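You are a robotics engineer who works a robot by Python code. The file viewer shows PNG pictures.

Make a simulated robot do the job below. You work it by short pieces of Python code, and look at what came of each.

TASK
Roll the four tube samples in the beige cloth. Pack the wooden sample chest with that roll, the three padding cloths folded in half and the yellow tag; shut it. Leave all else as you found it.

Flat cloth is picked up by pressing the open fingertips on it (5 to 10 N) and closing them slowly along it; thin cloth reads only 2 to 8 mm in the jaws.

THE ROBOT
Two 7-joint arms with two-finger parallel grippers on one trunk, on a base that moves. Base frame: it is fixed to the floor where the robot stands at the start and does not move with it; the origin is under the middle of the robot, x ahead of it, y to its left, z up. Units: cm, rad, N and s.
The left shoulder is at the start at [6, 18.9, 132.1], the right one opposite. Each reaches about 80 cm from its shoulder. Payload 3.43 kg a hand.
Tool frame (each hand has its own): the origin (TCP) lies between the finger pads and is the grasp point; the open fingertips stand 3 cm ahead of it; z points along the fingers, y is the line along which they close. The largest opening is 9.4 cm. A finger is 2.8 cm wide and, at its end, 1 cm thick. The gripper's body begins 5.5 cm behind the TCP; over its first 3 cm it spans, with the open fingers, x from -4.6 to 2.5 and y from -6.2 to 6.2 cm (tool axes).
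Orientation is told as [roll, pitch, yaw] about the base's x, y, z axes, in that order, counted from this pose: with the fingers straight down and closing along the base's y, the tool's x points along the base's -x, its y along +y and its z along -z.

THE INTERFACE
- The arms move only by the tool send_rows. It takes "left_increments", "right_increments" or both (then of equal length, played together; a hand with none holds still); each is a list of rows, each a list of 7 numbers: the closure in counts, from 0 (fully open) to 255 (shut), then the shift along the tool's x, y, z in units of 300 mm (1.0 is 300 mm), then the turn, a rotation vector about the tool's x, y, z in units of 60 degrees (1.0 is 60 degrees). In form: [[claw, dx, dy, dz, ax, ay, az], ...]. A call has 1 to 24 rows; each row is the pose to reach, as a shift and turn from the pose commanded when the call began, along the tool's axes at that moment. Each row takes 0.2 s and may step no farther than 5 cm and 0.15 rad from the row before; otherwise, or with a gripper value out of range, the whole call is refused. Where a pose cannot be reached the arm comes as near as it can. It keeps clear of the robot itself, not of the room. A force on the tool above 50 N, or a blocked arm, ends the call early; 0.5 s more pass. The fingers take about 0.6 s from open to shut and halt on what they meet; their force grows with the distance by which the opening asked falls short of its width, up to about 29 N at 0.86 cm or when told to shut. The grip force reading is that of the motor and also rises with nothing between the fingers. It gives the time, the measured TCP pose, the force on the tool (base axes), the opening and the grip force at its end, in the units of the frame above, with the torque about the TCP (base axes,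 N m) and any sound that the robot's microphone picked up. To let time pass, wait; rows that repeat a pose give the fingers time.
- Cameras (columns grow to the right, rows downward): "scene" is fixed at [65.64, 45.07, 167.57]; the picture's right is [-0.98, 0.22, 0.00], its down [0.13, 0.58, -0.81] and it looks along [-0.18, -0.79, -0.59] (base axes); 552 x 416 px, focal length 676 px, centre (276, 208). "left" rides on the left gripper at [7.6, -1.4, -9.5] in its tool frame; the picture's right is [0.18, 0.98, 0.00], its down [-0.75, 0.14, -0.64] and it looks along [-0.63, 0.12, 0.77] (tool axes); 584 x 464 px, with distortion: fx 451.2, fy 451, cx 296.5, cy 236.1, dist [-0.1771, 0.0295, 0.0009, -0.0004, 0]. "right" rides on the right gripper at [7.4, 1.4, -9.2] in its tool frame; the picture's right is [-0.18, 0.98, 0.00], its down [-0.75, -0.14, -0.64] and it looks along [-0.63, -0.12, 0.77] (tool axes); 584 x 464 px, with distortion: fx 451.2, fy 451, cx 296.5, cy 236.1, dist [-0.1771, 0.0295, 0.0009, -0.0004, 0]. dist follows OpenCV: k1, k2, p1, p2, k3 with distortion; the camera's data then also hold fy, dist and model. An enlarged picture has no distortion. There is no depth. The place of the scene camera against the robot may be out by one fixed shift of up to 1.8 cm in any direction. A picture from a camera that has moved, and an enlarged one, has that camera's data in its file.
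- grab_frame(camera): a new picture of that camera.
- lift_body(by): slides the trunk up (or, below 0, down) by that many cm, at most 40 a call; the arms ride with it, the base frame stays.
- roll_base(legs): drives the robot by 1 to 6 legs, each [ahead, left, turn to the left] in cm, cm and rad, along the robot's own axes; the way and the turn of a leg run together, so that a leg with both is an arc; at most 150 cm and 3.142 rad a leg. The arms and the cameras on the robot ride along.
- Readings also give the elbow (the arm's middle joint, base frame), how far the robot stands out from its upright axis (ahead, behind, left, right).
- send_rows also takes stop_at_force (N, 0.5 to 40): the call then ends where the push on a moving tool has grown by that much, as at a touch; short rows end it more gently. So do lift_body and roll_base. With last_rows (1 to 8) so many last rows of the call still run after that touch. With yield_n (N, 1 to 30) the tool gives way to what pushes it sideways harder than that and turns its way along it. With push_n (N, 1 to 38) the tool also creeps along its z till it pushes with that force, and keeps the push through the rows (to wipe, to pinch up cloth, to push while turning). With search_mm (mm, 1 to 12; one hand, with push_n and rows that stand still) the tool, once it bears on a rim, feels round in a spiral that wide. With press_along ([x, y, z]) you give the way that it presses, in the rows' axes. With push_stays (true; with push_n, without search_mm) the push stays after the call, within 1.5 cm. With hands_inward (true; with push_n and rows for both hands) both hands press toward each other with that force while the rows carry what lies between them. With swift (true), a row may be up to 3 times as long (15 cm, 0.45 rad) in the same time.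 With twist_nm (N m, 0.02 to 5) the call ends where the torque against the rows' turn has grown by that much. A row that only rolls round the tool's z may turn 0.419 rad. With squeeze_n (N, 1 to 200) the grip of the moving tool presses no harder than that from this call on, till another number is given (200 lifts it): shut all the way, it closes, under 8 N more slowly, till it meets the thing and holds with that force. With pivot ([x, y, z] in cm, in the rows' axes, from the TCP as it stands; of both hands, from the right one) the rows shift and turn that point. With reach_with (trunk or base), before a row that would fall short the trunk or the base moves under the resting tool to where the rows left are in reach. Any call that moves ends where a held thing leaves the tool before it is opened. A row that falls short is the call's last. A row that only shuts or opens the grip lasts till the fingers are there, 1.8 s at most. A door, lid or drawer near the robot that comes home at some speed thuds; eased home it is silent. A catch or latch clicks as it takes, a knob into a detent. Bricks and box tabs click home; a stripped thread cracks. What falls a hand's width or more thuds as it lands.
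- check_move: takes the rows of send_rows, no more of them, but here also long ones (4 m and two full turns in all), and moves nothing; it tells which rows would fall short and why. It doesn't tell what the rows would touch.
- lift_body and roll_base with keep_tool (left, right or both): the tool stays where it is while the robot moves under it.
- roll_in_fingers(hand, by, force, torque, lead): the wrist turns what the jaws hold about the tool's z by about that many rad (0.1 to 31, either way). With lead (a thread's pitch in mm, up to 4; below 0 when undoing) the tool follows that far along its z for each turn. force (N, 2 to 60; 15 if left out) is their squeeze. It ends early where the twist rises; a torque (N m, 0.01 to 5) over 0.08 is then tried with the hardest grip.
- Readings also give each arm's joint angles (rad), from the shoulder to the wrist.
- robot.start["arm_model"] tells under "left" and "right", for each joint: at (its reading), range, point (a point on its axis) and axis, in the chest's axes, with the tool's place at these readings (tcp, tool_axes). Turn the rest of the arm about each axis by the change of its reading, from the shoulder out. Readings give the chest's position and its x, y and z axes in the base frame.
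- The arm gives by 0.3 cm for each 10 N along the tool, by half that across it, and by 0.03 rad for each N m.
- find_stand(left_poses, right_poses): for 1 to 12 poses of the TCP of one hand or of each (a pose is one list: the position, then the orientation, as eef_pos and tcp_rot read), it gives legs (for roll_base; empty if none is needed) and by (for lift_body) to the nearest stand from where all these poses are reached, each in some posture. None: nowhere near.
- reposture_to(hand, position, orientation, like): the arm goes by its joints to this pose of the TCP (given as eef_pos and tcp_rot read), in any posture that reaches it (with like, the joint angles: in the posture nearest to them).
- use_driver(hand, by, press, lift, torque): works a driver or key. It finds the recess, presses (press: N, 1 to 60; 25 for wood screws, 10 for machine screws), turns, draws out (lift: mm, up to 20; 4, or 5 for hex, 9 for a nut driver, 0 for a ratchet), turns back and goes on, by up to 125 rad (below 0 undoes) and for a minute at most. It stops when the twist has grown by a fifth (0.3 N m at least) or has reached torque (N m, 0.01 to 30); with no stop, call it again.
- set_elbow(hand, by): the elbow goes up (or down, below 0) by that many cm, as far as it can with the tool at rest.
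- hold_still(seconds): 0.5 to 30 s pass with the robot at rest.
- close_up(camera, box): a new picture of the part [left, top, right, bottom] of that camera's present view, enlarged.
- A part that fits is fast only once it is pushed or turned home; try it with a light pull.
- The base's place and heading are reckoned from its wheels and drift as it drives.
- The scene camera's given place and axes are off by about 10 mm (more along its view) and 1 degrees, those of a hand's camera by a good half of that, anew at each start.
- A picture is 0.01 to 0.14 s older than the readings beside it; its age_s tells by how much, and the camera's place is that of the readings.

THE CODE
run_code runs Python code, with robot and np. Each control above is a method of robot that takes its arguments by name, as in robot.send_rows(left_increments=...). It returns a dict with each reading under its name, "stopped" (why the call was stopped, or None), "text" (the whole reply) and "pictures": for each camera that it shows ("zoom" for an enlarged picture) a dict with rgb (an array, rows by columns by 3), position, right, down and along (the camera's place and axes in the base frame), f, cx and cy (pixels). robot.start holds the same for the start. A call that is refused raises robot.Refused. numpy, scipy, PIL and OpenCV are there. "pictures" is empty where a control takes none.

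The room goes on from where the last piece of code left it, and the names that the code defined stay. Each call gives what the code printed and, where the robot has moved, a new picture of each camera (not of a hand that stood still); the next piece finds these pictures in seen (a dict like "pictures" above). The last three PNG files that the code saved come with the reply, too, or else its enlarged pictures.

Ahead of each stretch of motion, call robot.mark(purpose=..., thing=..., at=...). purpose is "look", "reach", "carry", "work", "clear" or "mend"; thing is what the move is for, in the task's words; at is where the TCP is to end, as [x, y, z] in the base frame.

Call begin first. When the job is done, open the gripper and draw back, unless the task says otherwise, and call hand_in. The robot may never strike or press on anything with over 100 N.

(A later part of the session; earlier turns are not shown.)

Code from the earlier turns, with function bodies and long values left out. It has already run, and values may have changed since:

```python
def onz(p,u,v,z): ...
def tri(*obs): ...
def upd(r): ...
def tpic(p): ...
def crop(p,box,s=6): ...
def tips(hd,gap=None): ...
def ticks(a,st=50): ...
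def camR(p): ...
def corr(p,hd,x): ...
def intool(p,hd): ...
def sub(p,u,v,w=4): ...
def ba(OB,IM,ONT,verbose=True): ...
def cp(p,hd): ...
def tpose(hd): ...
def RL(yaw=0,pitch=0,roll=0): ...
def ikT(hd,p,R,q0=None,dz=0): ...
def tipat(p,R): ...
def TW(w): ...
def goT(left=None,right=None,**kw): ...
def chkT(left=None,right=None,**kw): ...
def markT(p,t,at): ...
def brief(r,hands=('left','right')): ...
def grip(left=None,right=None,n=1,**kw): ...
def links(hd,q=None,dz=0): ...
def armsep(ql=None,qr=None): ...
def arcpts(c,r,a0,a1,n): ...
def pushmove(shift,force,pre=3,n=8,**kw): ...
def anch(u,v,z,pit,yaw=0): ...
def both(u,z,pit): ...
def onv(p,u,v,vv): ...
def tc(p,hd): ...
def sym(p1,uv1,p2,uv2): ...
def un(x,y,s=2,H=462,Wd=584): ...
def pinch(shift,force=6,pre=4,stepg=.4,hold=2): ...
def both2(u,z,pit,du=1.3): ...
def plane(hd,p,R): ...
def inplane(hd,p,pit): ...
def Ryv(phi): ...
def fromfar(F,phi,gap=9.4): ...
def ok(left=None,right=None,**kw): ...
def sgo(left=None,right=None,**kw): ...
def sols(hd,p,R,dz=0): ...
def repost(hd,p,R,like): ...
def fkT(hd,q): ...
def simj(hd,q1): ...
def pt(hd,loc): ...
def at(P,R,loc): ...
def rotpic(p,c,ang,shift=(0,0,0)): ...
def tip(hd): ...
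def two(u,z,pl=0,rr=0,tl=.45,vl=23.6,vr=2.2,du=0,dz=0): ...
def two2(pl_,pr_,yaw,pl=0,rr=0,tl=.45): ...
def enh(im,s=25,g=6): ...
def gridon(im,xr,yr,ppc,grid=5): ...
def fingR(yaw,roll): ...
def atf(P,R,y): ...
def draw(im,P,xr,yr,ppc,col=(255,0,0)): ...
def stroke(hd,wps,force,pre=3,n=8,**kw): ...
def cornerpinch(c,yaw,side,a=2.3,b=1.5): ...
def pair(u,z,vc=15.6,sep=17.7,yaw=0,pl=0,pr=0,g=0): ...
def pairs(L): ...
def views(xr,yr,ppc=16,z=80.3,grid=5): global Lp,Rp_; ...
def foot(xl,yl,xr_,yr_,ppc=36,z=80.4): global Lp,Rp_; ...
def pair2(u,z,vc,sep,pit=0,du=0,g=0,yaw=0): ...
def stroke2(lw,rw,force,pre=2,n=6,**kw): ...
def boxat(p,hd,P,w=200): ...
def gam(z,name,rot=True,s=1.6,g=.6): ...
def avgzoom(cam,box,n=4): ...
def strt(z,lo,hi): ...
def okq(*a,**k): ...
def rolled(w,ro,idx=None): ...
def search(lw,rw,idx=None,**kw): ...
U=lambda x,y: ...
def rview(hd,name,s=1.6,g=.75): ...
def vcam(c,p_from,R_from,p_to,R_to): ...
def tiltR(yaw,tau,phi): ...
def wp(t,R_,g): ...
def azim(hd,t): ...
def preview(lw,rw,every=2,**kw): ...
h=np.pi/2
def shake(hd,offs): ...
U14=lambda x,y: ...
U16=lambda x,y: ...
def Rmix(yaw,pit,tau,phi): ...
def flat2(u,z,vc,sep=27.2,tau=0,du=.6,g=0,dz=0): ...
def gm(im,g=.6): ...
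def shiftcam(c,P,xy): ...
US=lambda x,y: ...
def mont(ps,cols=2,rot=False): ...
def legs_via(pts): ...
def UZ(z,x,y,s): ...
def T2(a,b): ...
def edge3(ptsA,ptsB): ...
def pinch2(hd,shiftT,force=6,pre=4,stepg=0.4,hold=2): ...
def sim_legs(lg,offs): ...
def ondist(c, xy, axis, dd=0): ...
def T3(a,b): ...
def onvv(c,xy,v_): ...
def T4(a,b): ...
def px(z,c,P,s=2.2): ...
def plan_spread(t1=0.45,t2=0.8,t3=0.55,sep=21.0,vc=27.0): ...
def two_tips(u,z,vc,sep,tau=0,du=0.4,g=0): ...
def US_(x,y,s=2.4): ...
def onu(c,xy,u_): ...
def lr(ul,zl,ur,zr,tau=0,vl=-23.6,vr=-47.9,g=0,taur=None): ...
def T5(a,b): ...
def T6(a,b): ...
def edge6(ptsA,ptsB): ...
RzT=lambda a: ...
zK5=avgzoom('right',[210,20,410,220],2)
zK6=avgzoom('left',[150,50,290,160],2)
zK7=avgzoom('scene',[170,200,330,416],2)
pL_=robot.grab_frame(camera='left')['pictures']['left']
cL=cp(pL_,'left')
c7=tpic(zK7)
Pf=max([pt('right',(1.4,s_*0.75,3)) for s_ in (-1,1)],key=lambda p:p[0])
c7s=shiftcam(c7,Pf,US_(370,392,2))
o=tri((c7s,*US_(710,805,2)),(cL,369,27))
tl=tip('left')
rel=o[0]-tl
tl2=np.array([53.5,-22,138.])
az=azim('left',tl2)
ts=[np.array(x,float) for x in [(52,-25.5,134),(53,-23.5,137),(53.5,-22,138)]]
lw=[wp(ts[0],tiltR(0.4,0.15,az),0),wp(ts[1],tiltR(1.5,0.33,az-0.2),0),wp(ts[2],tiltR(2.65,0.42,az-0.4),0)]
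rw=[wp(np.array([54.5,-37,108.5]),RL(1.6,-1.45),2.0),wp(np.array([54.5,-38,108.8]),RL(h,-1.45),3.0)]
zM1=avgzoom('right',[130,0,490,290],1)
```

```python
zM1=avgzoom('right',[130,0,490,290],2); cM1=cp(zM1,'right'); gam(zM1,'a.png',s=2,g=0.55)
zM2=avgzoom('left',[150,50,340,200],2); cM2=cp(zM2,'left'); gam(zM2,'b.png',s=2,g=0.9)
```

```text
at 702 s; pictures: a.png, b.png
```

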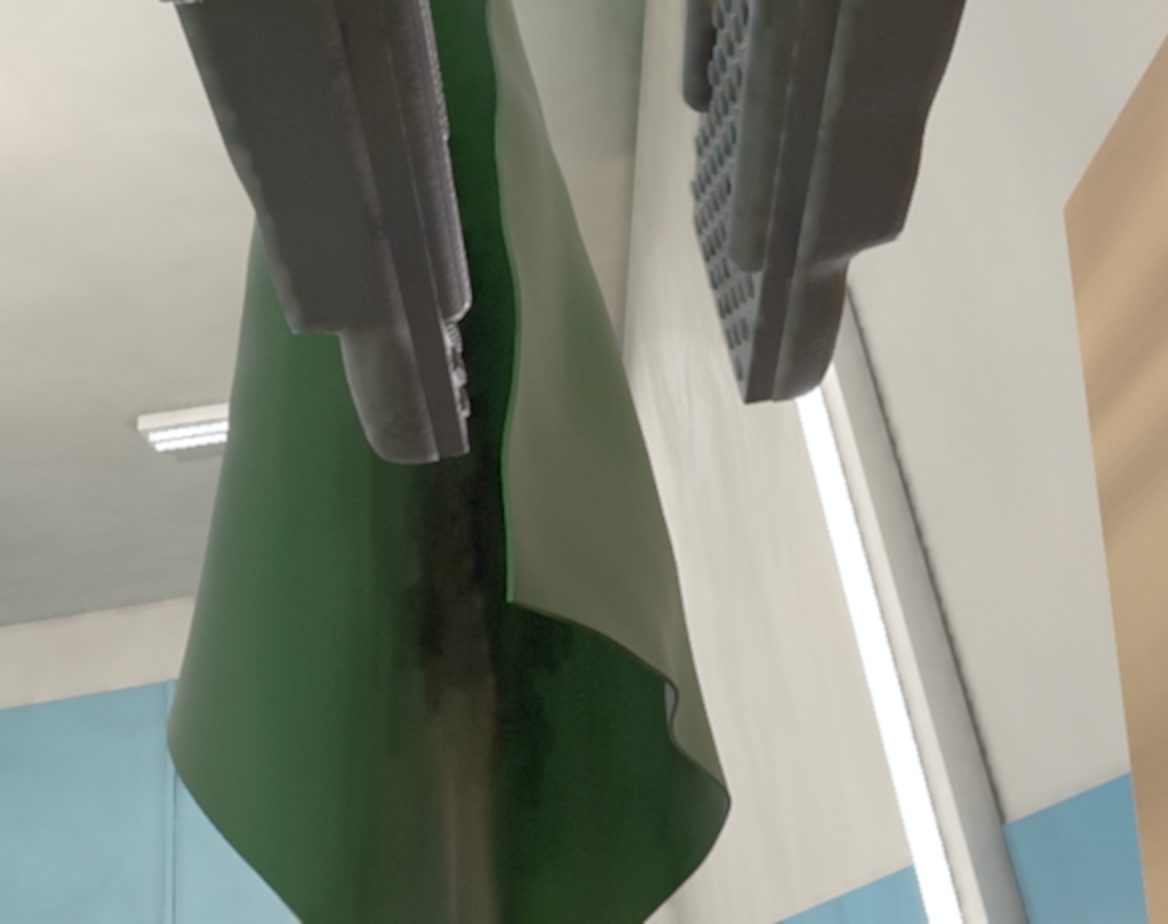

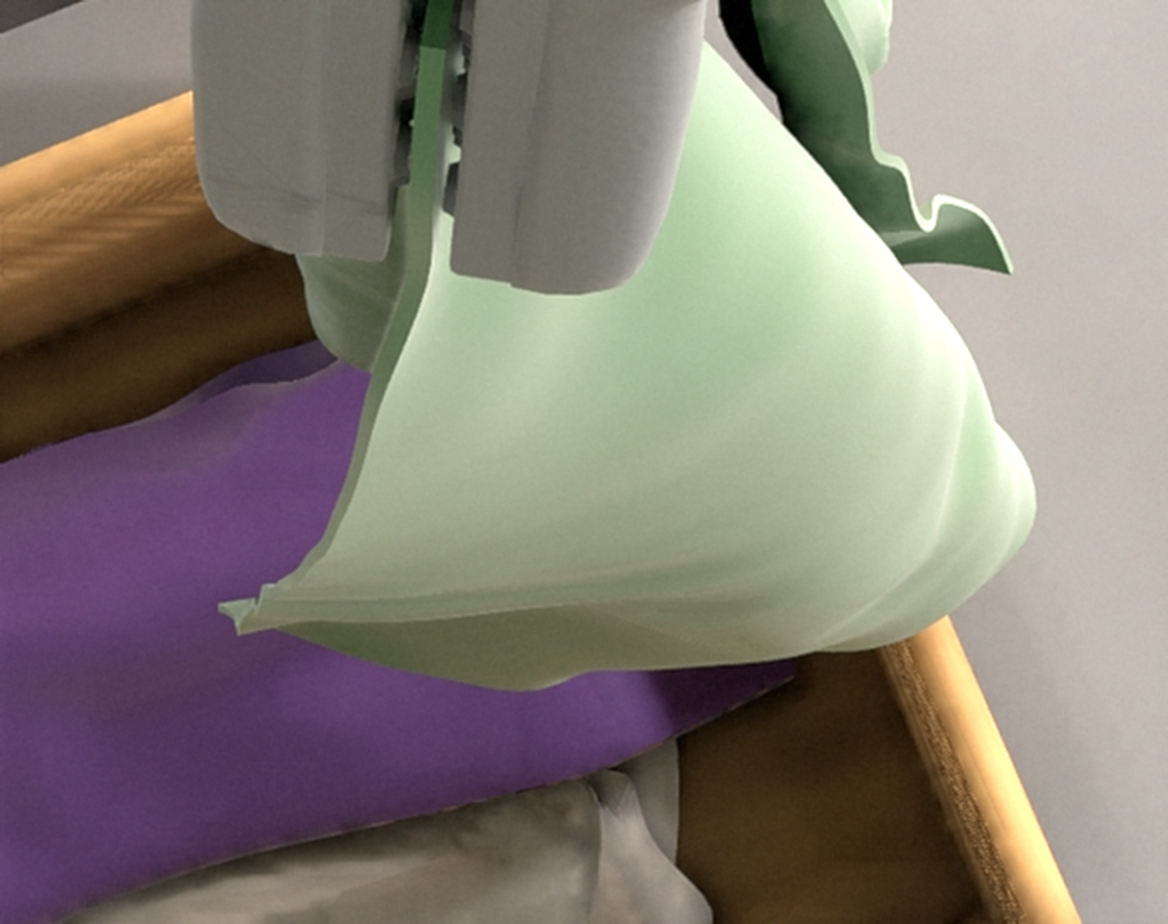

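```python
def T7(a,b): return tri((cM1,*UZ(zM1,*a,2)),(cM2,*UZ(zM2,*b,2)))
for b in [(219,606),(238,633),(260,588)]: print(b,T7((511,601),b))
print(T7((675,685),(525,690)), T7((730,800),(880,648)))
zM3=avgzoom('left',[350,0,470,100],2); cM3=cp(zM3,'left'); gam(zM3,'a.png',s=1.5,g=0.9)
for loc in [(-1.4,-1.75,3),(-1.4,1.75,3)]:
    P=pt('right',loc); print(np.round(P,2),px(zM3,cM3,P,1.5))
print(cM1['position'],cM2['position'])
```

```text
(219, 606) (array([ 53.293, -29.383, 108.209]), [0.37, 0.37])
(238, 633) (array([ 53.545, -29.231, 108.236]), [0.63, 0.63])
(260, 588) (array([ 53.276, -28.609, 108.427]), [0.37, 0.37])
(array([ 56.171, -25.13 , 107.276]), [0.39, 0.39]) (array([ 57.46 , -19.433, 105.778]), [0.44, 0.44])
[ 56.25 -37.81 110.13] (623, 372)
[ 52.75 -37.83 110.12] (564, 145)
[ 53.402 -52.328 101.8  ] [ 56.952 -21.732 152.376]
at 702 s; pictures: a.png
```

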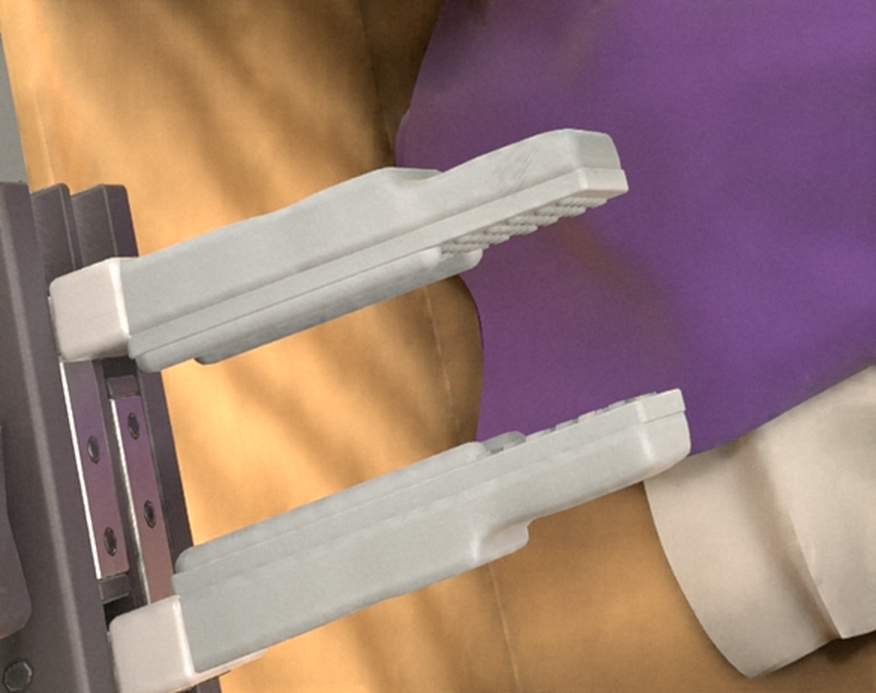

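```python
p0_,Rl0=tpose('left'); tl=tip('left'); H0=onvv(cM1,UZ(zM1,511,601,2),-29.45); print(H0)
Hn=tl+RzT(0.2)@(H0-tl); RR=RL(1.2,-1.5); fw=np.array([np.cos(1.2),np.sin(1.2),0])
lw=[wp(tl,RzT(0.2)@Rl0,0)]; rw=[wp(Hn-2.2*fw+[0,0,1.3],RR,2.6)]
print(Hn,okq(lw,rw))
markT('mend','third padding cloth, second corner',rw[-1][0])
r=sgo(lw,rw,step=1.6,ang=0.08)
for i in range(10): robot.grab_frame(camera='right')
zM4=avgzoom('right',[190,20,430,240],2); cM4=cp(zM4,'right'); gam(zM4,'a.png',s=2,g=0.55)
zM5=avgzoom('left',[240,30,400,160],2); cM5=cp(zM5,'left'); gam(zM5,'b.png',s=2,g=0.9)
print(px(zM4,cM4,Hn,2))
```

```text
[ 52.923 -29.45  108.225]
[ 54.421 -29.411 108.225] True
t 704.2 stopped: None
  left T [ 52.46 -21.29 140.72] [0.112 0.407 2.87 ] F [-0.2  0.3  0.4] gap 0.2 g 28.6 q [-0.27 -0.05  0.03  2.21  0.22  0.56  2.96]
  right T [ 52.53 -34.3  109.71] [-0.033 -1.496  1.231] F [1.2 4.5 1.8] gap 2.75 g 0.1 q [ 0.22  1.2   0.65  1.53 -1.41 -1.53 -0.24]
   ['stops so far: 2']
(615, 482)
at 705 s; pictures: scene, right, left, a.png, b.png
```

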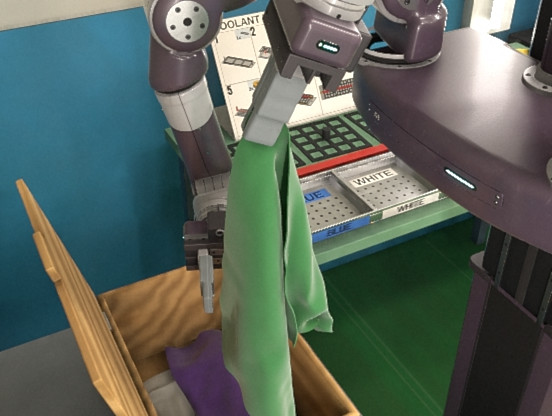

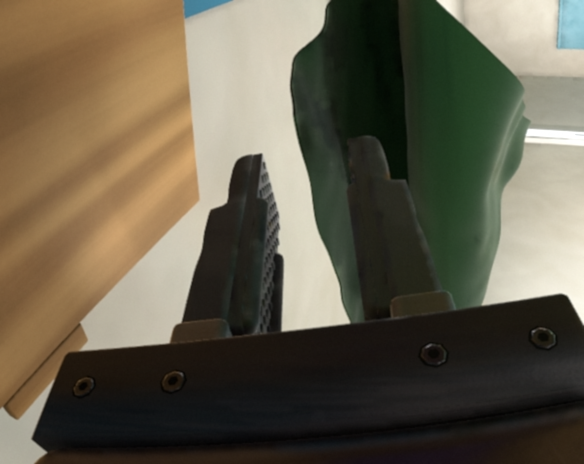

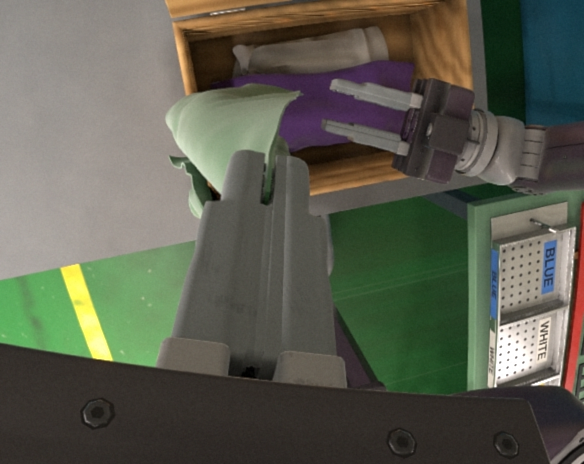

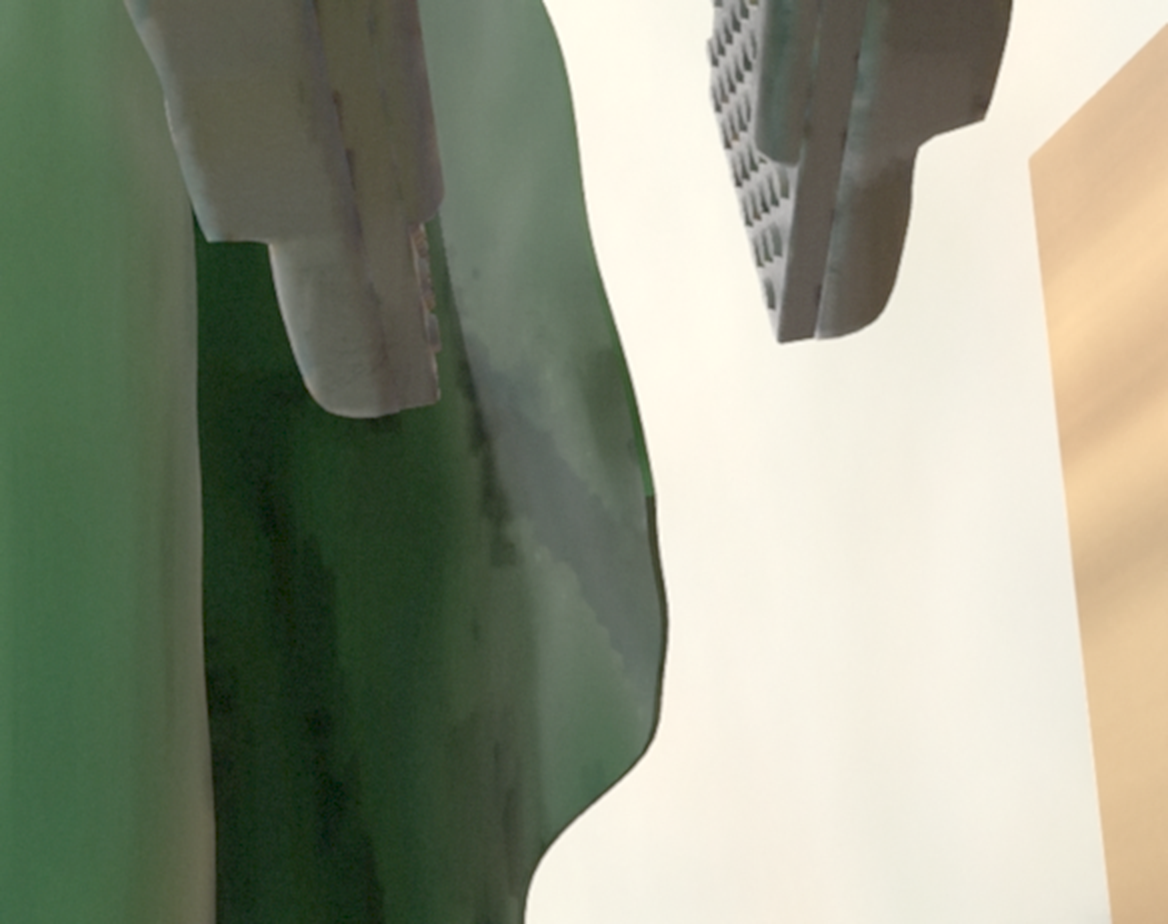

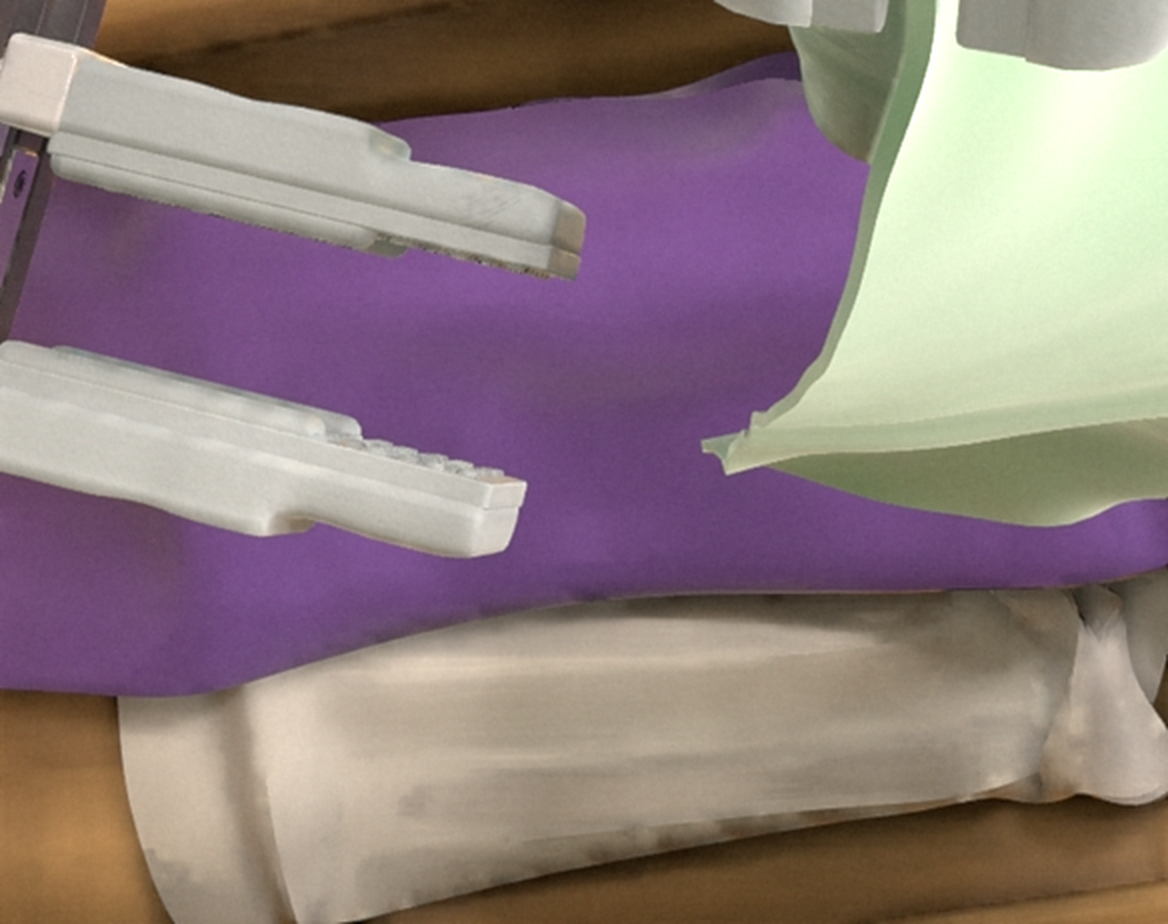

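```python
t0=tip('right'); rt=np.array([np.sin(1.2),-np.cos(1.2),0])
H1=onvv(cM4,UZ(zM4,650,495,2),(t0+2.35*fw)[1]-0.15); print(t0,H1)
tgt=H1+2.25*fw+[0,0,1.3]
rw=[wp(H1-0.3*fw+[0,0,1.3],RR,2.7),wp(tgt,RR,2.7)]
r=sgo(None,rw,step=1.0)
zM6=avgzoom('right',[190,50,430,270],1); gam(zM6,'a.png',s=1.5,g=0.55)
zM7=avgzoom('left',[240,30,400,160],1); gam(zM7,'b.png',s=1.5,g=0.9)
```

```text
[ 53.62  -31.51  109.486] [ 54.727 -29.47  108.063]
t 706.5 stopped: None
  right T [ 54.44 -30.06 109.58] [-0.037 -1.503  1.236] F [1.2 4.6 1.7] gap 2.75 g 0.0 q [ 0.06  1.22  0.63  1.49 -1.25 -1.56 -0.19]
   ['stops so far: 2']
at 707 s; pictures: scene, right, a.png, b.png
```

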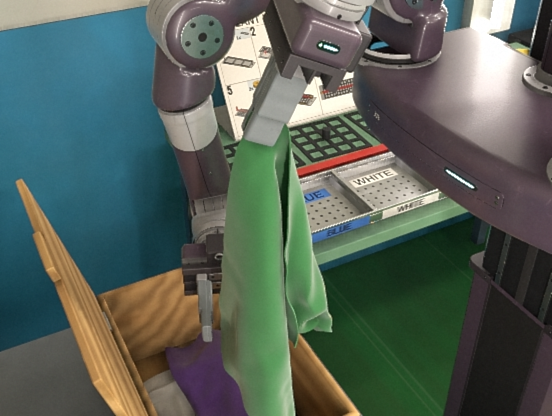

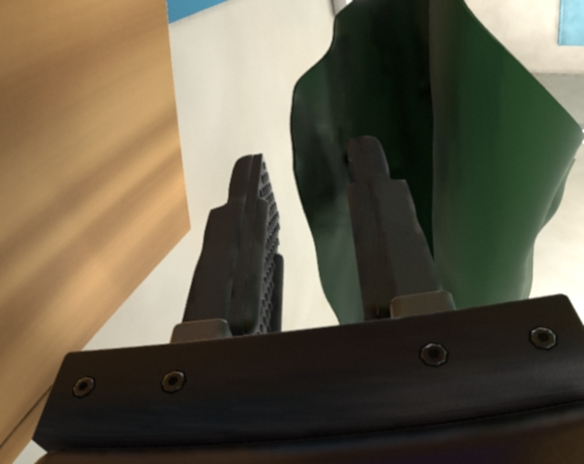

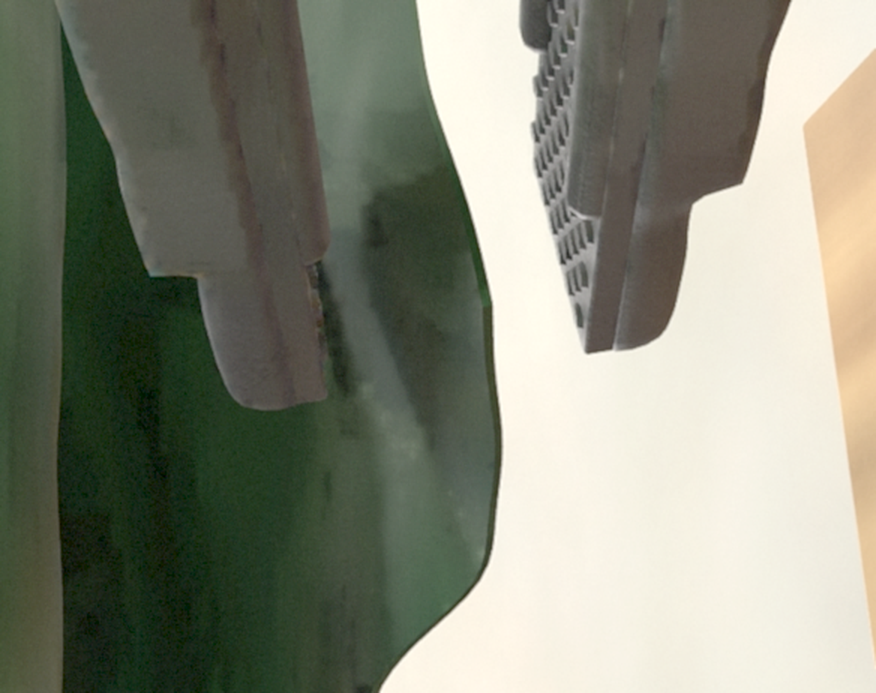

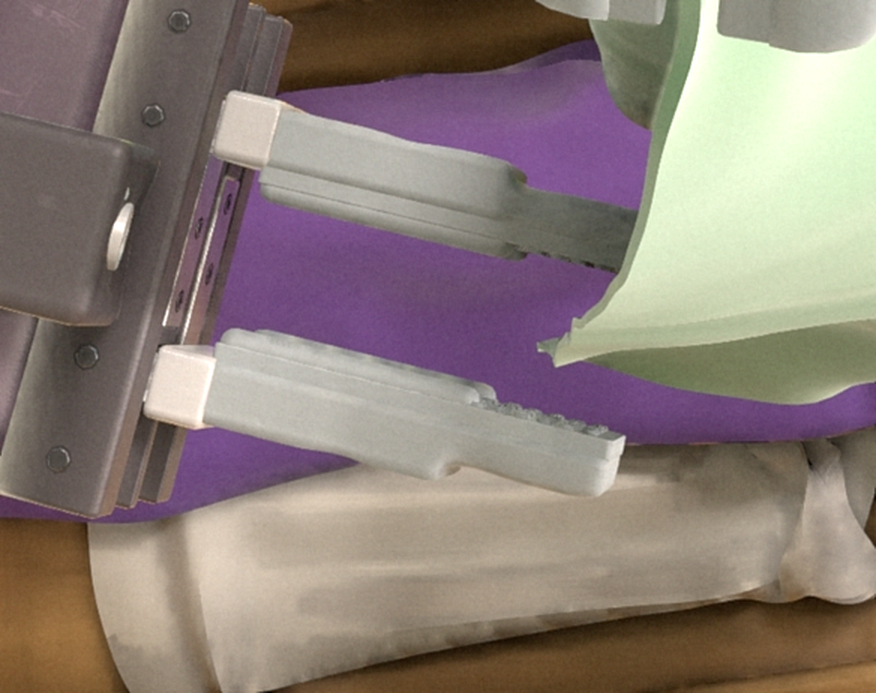

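```python
t0=tip('right')
markT('work','third padding cloth, second corner',tpose('right')[0])
rw=[wp(t0+0.2*rt+0.1*fw,RR,1.4),wp(t0+0.35*rt+0.15*fw+[0,0,0.1],RR,0)]
r=sgo(None,rw,n=5,hold=3)
zM6=avgzoom('right',[220,70,400,250],1); gam(zM6,'a.png',s=1.5,g=0.55)
print(np.linalg.norm(tip('left')-tip('right')))
def swing(p_end=0.62,tau_end=0.3):
    pl=[np.array(x,float) for x in [(53,-22,136.5),(51.5,-22.2,133),(49.8,-22.3,128.5),(48.5,-22.3,125.5)]]
    pr=[np.array(x,float) for x in [(54.3,-36,113),(52,-44.5,117.5),(49.3,-49.3,122.5),(47.8,-50.3,125.2)]]
    Rl=[Rmix(yy,pp,tt,azim('left',p_)) for p_,yy,pp,tt in zip(pl,(2.4,1.95,1.7,h),(0.2,0.35,0.5,p_end),(0.3,0.3,0.3,tau_end))]
    Rr_=[Rmix(yy,pp,tt,azim('right',p_)) for p_,yy,pp,tt in zip(pr,(1.4,h,h,h),(-1.0,-0.4,0,0),(0.45,0.8,0.55,0))]
    return [wp(a,b,0) for a,b in zip(pl,Rl)],[wp(a,b,0) for a,b in zip(pr,Rr_)]
lw,rw=swing(); preview(lw,rw,ang=0.12)
```

```text
t 708.3 stopped: None
  right T [ 54.79 -30.04 109.79] [ 0.028 -1.497  1.172] F [1.3 4.8 1.8] gap 0.2 g 29.5 q [ 0.06  1.21  0.62  1.49 -1.25 -1.56 -0.18]
   ['stops so far: 2']
29.010663548383654
0 d 28.7 sep 29.3 [-0.27 -0.05  0.03  2.21  0.21  0.54  2.93] [ 0.09  1.17  0.63  1.52 -1.29 -1.52 -0.22]
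2 d 28.0 sep 31.2 [-0.28 -0.06  0.04  2.23  0.22  0.5   2.79] [ 0.22  1.02  0.66  1.62 -1.41 -1.38 -0.39]
4 d 27.8 sep 31.1 [-0.28 -0.08  0.06  2.26  0.24  0.45  2.64] [ 0.34  0.86  0.67  1.73 -1.5  -1.25 -0.55]
6 d 27.8 sep 30.7 [-0.28 -0.09  0.08  2.28  0.28  0.41  2.46] [ 0.38  0.66  0.74  1.88 -1.37 -1.13 -0.76]
8 d 27.7 sep 30.4 [-0.25 -0.12  0.15  2.29  0.48  0.37  2.12] [ 0.4   0.47  0.81  2.02 -1.2  -1.04 -1.  ]
10 d 27.9 sep 30.3 [-0.2  -0.18  0.28  2.27  0.73  0.37  1.71] [ 0.41  0.29  0.88  2.14 -0.98 -1.   -1.24]
12 d 28.0 sep 29.9 [-0.15 -0.25  0.42  2.22  0.92  0.41  1.35] [ 0.33  0.09  0.84  2.29 -0.73 -0.83 -1.3 ]
14 d 28.1 sep 29.2 [-0.09 -0.29  0.57  2.17  1.08  0.48  1.02] [ 0.17 -0.08  0.74  2.39 -0.41 -0.54 -1.37]
16 d 28.2 sep 28.9 [-0.02 -0.29  0.69  2.13  1.24  0.57  0.68] [ 0.07 -0.15  0.62  2.39 -0.02 -0.19 -1.61]
18 d 27.9 sep 29.3 [ 0.06 -0.28  0.83  2.07  1.3   0.68  0.43] [ 0.09  0.02  0.33  2.37  0.04  0.17 -1.7 ]
20 d 27.9 sep 29.9 [ 0.12 -0.23  0.92  2.    1.32  0.78  0.24] [ 0.1   0.11  0.25  2.25  0.    0.49 -1.67]
21 d 28.0 sep 30.0 [ 0.14 -0.21  0.94  1.99  1.32  0.8   0.2 ] [ 0.1   0.13  0.24  2.22  0.    0.56 -1.67]
ok True
at 708 s; pictures: scene, right, a.png
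```

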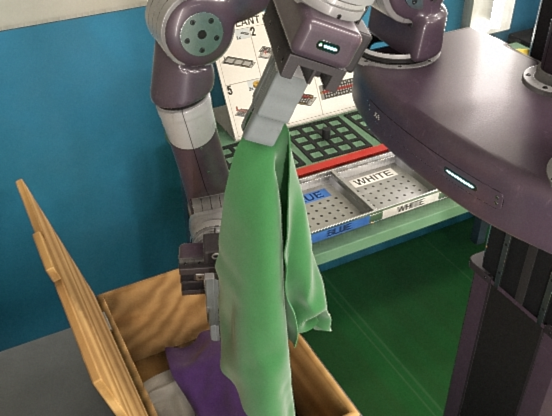

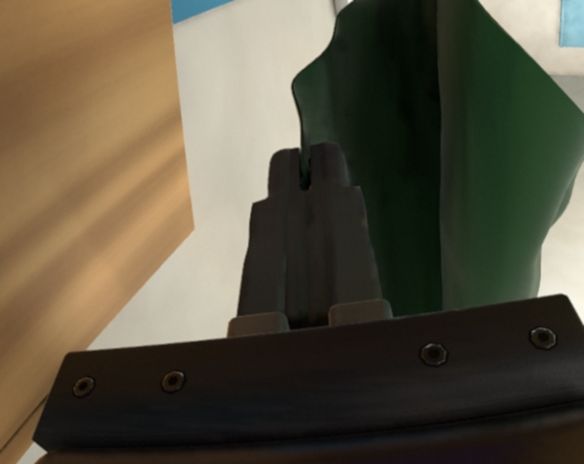

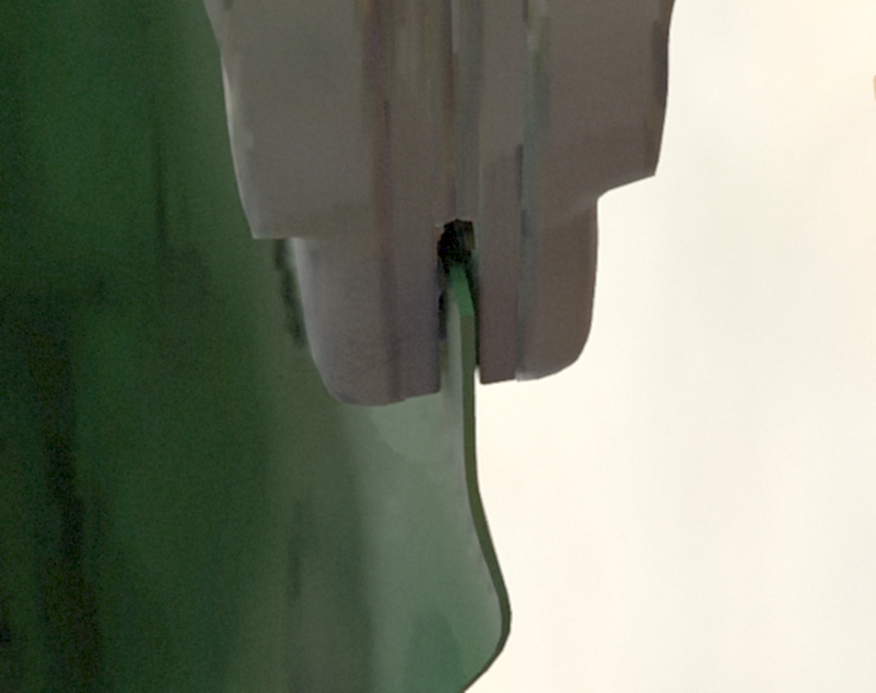

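```python
markT('work','third padding cloth',rw[-1][0])
r=sgo(lw,rw,ang=0.12,hold=2)
for i in range(6): robot.grab_frame(camera='scene')
zs_=avgzoom('scene',[130,70,400,416],1); gam(zs_,'a.png',rot=False,s=2.4,g=0.7)
```

```text
t 714.2 stopped: None
  left T [ 47.89 -20.41 127.67] [-0.363  0.705  1.346] F [-0.5  0.1  0.1] gap 0.2 g 29.0 q [ 0.13 -0.01  0.68  2.16  1.42  0.78  0.06]
  right T [ 47.85 -50.36 128.15] [-0.    -0.002  1.571] F [-0.2  0.1  0.1] gap 0.2 g 28.6 q [ 0.1   0.05  0.38  2.13  0.    0.57 -1.68]
   ['stops so far: 2']
at 715 s; pictures: scene, right, left, a.png
```

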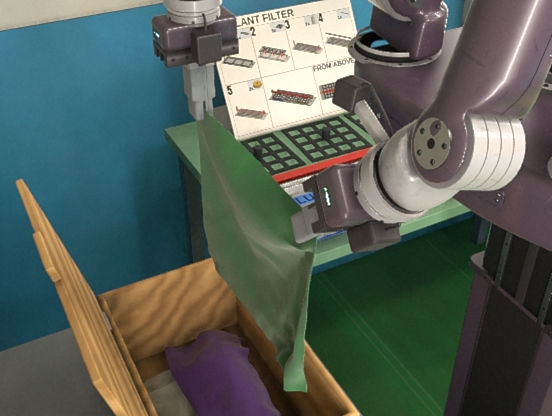

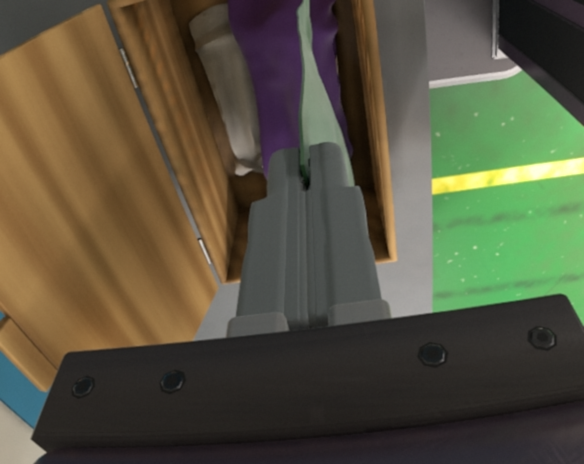

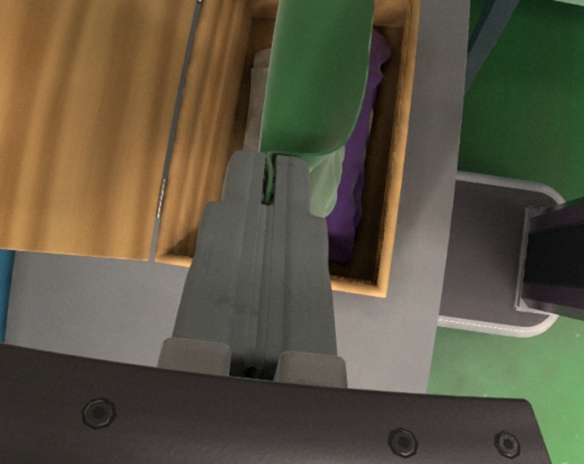

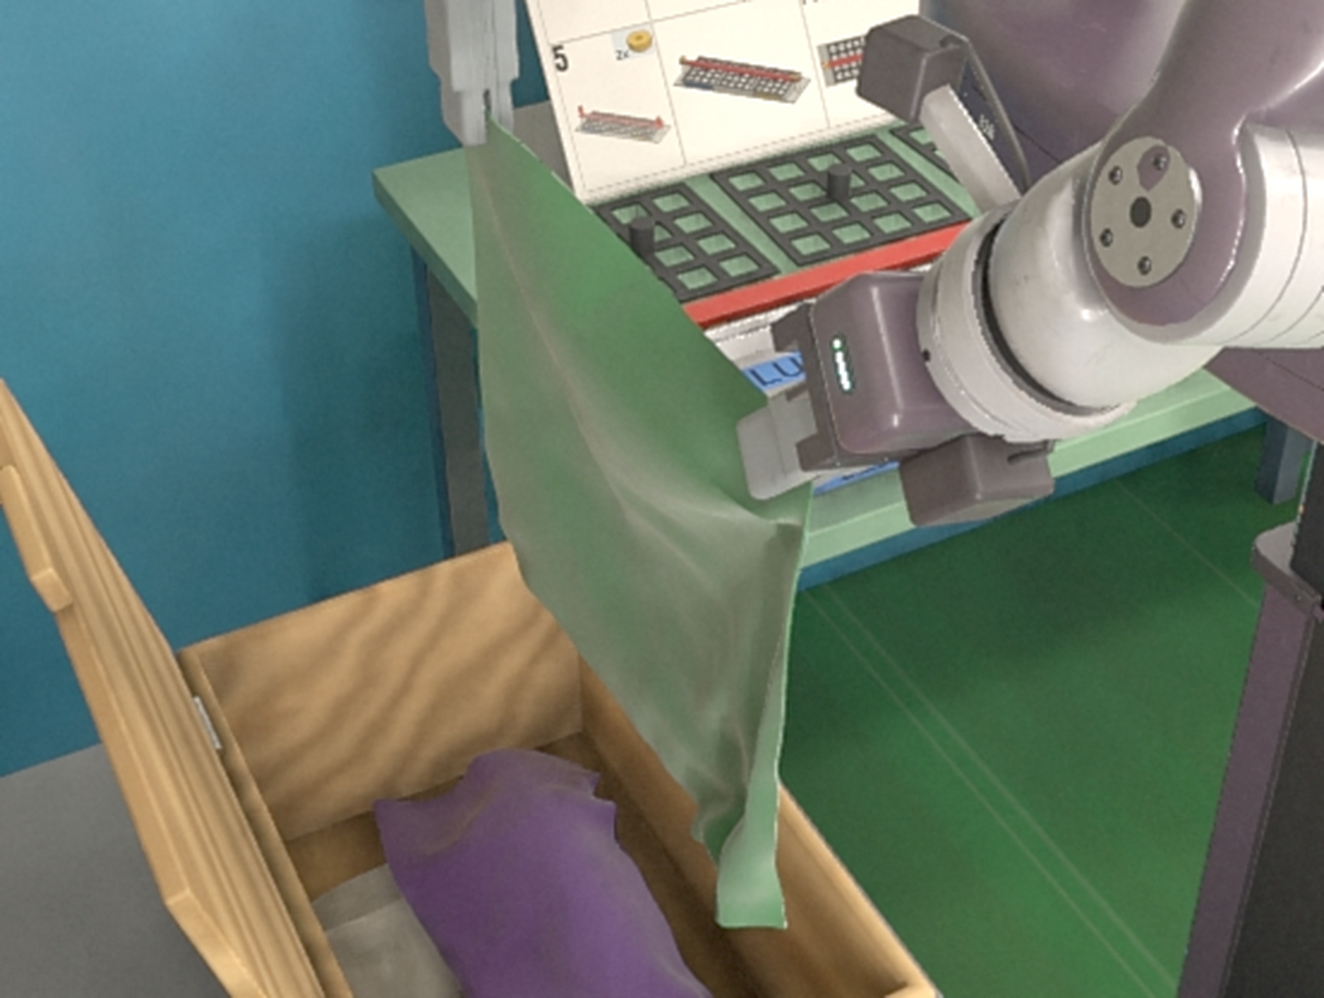

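```python
zs_=avgzoom('scene',[130,70,400,416],2); cs_=tpic(zs_); gam(zs_,'a.png',rot=False,s=2.4,g=0.7)
csr=shiftcam(cs_,pt('right',(-1.4,0,3)),US_(487,142))
for nm,xy in dict(r1=(485,440),rb=(503,530),b1=(525,582),b2=(580,655),b3=(650,745),b4=(695,800),b5=(697,838),H=(786,925),H2=(718,922),top=(765,398),side=(800,570)).items():
    print(nm,[np.round(onu(csr,US_(*xy),uu),1) for uu in (47,48,49)])
cLl=cp(seen['left'],'left'); cRr=cp(seen['right'],'right')
print('front-left outer',onz(cLl,386,297,97),onz(cRr,397,261,97),'back-left',onz(cLl,156,261,97),onz(cRr,223,282,97))
rview('right','b.png'); rview('left','c.png')
```

```text
r1 [array([ 47. , -54.7, 103.8]), array([ 48., -52., 106.]), array([ 49. , -49.2, 108.2])]
rb [array([ 47. , -53. ,  98.7]), array([ 48. , -50.3, 101. ]), array([ 49. , -47.6, 103.4])]
b1 [array([ 47. , -50.2,  97. ]), array([ 48. , -47.6,  99.5]), array([ 49. , -45. , 101.9])]
b2 [array([ 47. , -43. ,  97.6]), array([ 48. , -40.7, 100. ]), array([ 49. , -38.3, 102.4])]
b3 [array([ 47. , -34.9,  98.4]), array([ 48. , -32.8, 100.8]), array([ 49. , -30.8, 103.2])]
b4 [array([ 47. , -30.2,  99.1]), array([ 48. , -28.3, 101.4]), array([ 49. , -26.4, 103.8])]
b5 [array([ 47. , -30. ,  96.6]), array([ 48. , -28.1,  99.1]), array([ 49. , -26.2, 101.5])]
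H [array([ 47. , -21.6,  99.4]), array([ 48. , -20. , 101.8]), array([ 49. , -18.4, 104.1])]
H2 [array([ 47. , -27.8,  92.8]), array([ 48. , -26. ,  95.4]), array([ 49. , -24.2,  98. ])]
top [array([ 47. , -24.7, 126.1]), array([ 48. , -22.9, 127.5]), array([ 49. , -21.2, 129. ])]
side [array([ 47. , -21.7, 119.9]), array([ 48. , -20.1, 121.6]), array([ 49. , -18.5, 123.3])]
front-left outer [ 42.429 -17.945  97.   ] [ 41.178 -17.46   97.   ] back-left [ 65.579 -17.761  97.   ] [ 64.202 -17.879  97.   ]
at 716 s; pictures: a.png, b.png, c.png
```

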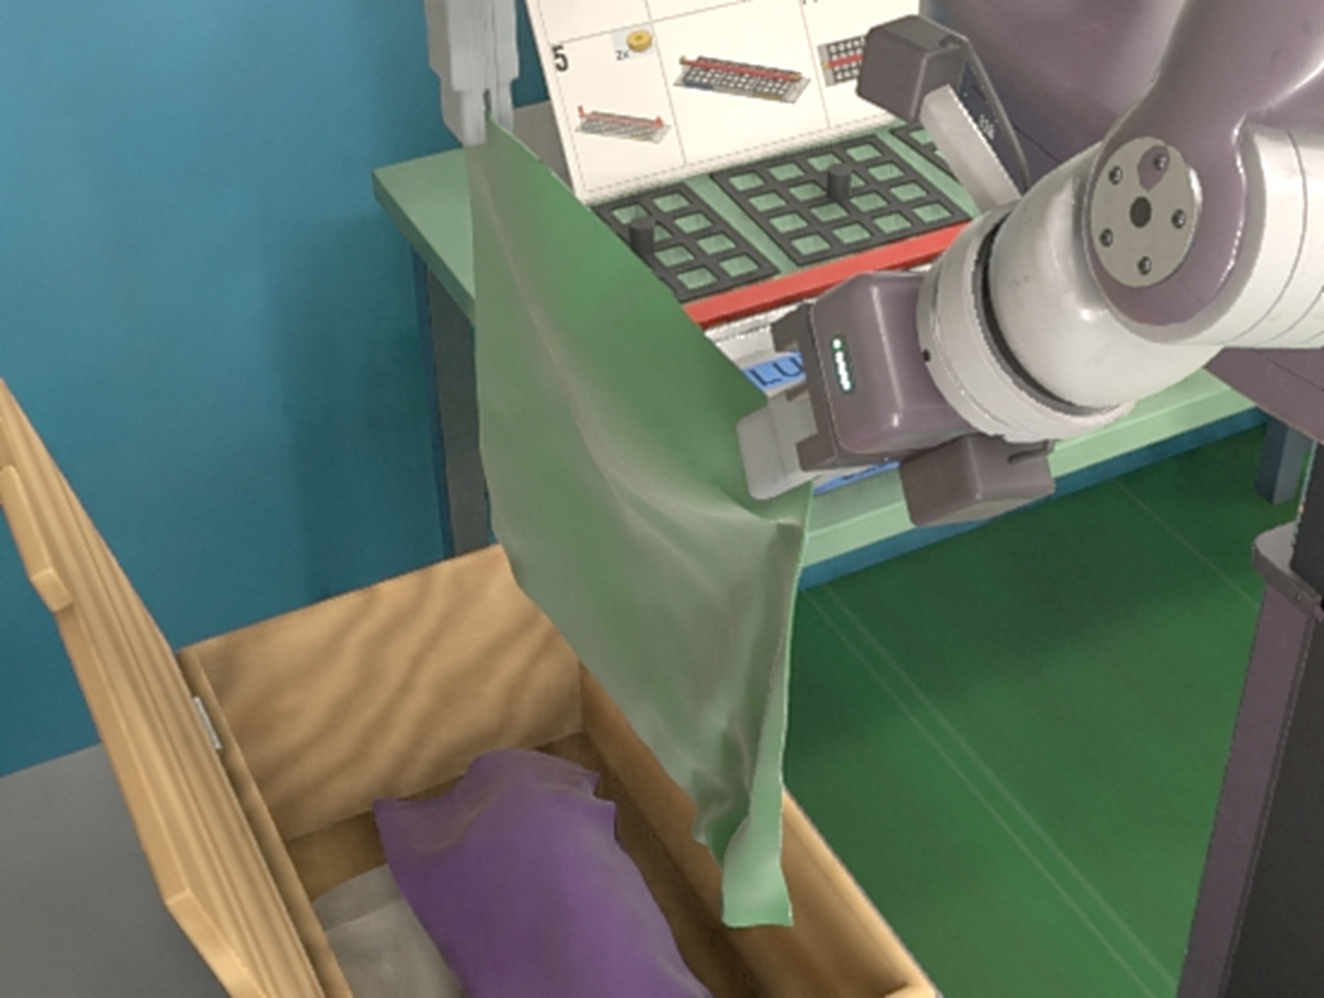

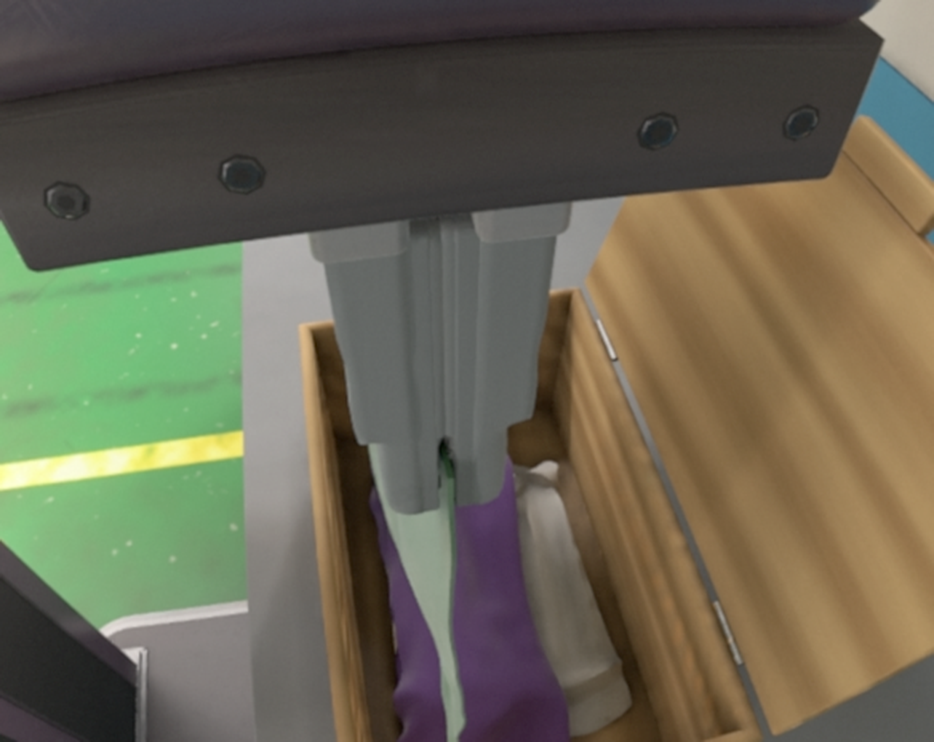

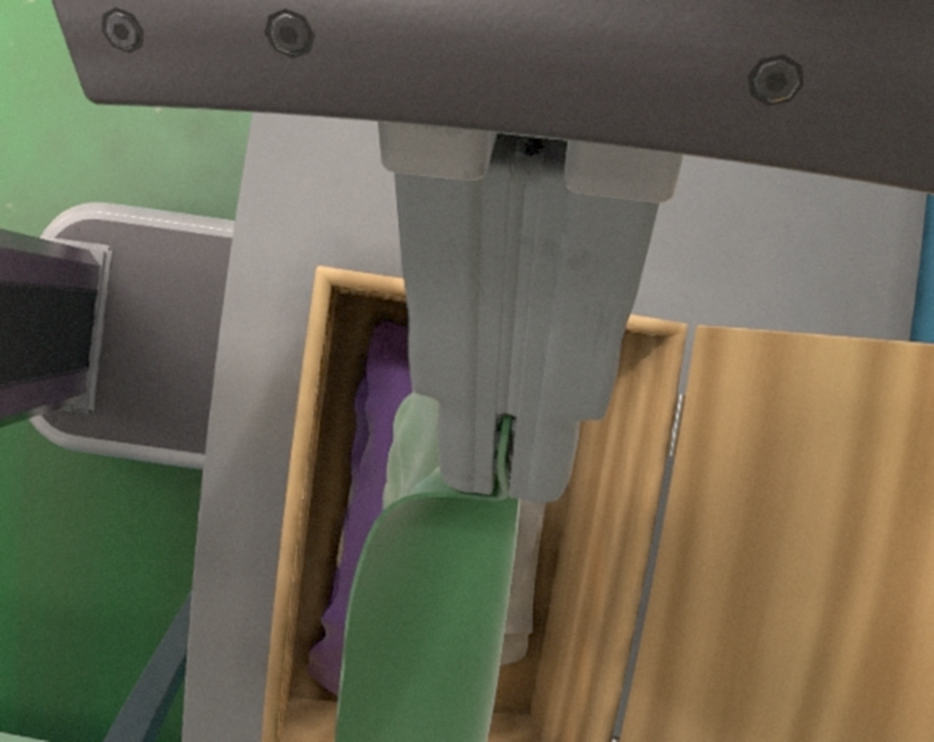

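```python
markT('work','third padding cloth',(48,-36,120))
r=robot.lift_body(by=-8); upd(r); brief(r)
def lr2(u,z,tau,yaw,pit,taul=None,vl=-22.3,vr=-50.4,g=0,dzl=0.2):
    a=np.array([u+0.5,vl,z+dzl],float); c=np.array([u-0.5,vr,z],float)
    return wp(a,Rmix(yaw,pit,tau if taul is None else taul,azim('left',a)),g), wp(c,tiltR(h,tau,azim('right',c)),g)
seq=[lr2(47.3,112.4,0,h,0.6,0.15),lr2(49.6,109.4,0,h,0.55,0.12),lr2(54,105.2,0.03,1.5,0.48,0.12),lr2(58,100.4,0.1,1.4,0.38,0.15),lr2(60.2,94.7,0.22,1.3,0.25,0.22)]
lw=[s_[0] for s_ in seq]; rw=[s_[1] for s_ in seq]
preview(lw,rw,step=1.6,every=3)
```

```text
t 717.1 stopped: None
  left T [ 47.85 -20.4  119.66] [-0.365  0.707  1.344] F [-0.7  0.1  0.4] gap 0.2 g 29.3 q [ 0.13 -0.01  0.68  2.16  1.43  0.78  0.05]
  right T [ 47.88 -50.36 120.25] [-0.002 -0.004  1.571] F [-0.2 -0.  -0.1] gap 0.2 g 28.7 q [ 0.1   0.05  0.39  2.13  0.    0.57 -1.68]
   ['stops so far: 2']
0 d 28.0 sep 30.0 [0.12 0.02 0.69 2.14 1.42 0.76 0.06] [ 0.1   0.07  0.4   2.13  0.01  0.55 -1.68]
3 d 28.1 sep 29.9 [0.06 0.15 0.69 2.07 1.4  0.67 0.14] [ 0.1   0.14  0.48  2.12  0.    0.4  -1.68]
6 d 28.1 sep 29.8 [0.01 0.31 0.67 1.94 1.38 0.59 0.2 ] [ 0.1   0.28  0.51  2.01  0.    0.33 -1.67]
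9 d 28.1 sep 29.6 [-0.03  0.48  0.62  1.8   1.3   0.54  0.27] [ 0.09  0.43  0.52  1.88  0.    0.28 -1.66]
12 d 28.1 sep 29.4 [-0.07  0.63  0.57  1.67  1.22  0.47  0.31] [ 0.08  0.56  0.54  1.76  0.    0.2  -1.65]
15 d 28.1 sep 29.2 [-0.11  0.75  0.57  1.54  1.22  0.38  0.26] [ 0.07  0.69  0.57  1.67  0.01  0.06 -1.65]
18 d 28.1 sep 29.0 [-0.14  0.82  0.63  1.42  1.28  0.29  0.17] [ 0.07  0.77  0.62  1.59 -0.   -0.05 -1.64]
ok True
at 717 s; pictures: scene, right, left
```

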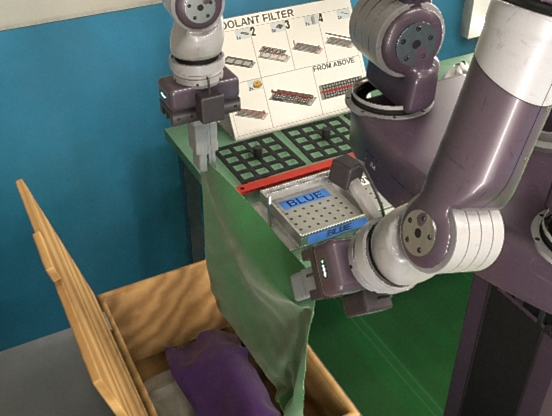

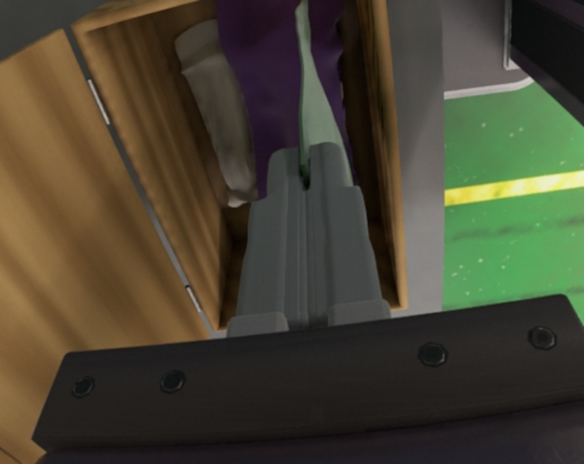

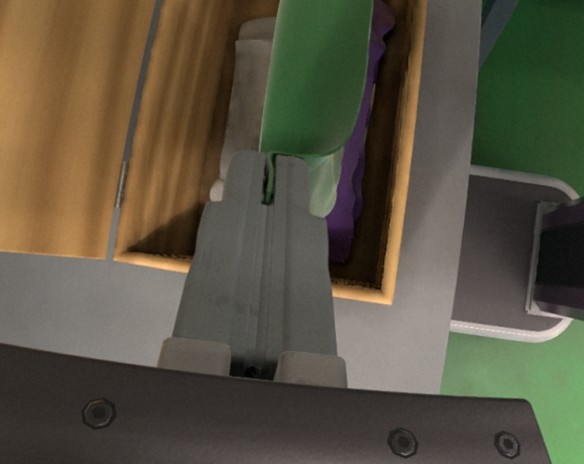

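```python
seq=[lr2(48.0,112.4,0,h,0.6,0.15),lr2(50.2,109.4,0,h,0.55,0.12),lr2(54.4,105.2,0.03,1.5,0.48,0.12),lr2(58.2,100.4,0.1,1.4,0.38,0.15),lr2(60.2,94.9,0.22,1.3,0.25,0.22)]
lw=[s_[0] for s_ in seq]; rw=[s_[1] for s_ in seq]
markT('work','third padding cloth',rw[-1][0])
r=sgo(lw,rw,step=1.6)
rview('left','a.png',g=0.55); rview('right','b.png',g=0.55)
```

```text
t 721.7 stopped: None
  left T [ 60.39 -21.4   97.89] [-0.223  0.248  1.249] F [-0.4 -0.7  0.3] gap 0.2 g 29.2 q [-0.14  0.79  0.65  1.42  1.27  0.29  0.19]
  right T [ 58.97 -50.41  97.68] [-0.213  0.017  1.569] F [0.2 0.7 0.6] gap 0.2 g 29.5 q [ 0.07  0.76  0.61  1.61  0.05 -0.06 -1.69]
   ['stops so far: 2']
at 722 s; pictures: scene, right, left, a.png, b.png
```

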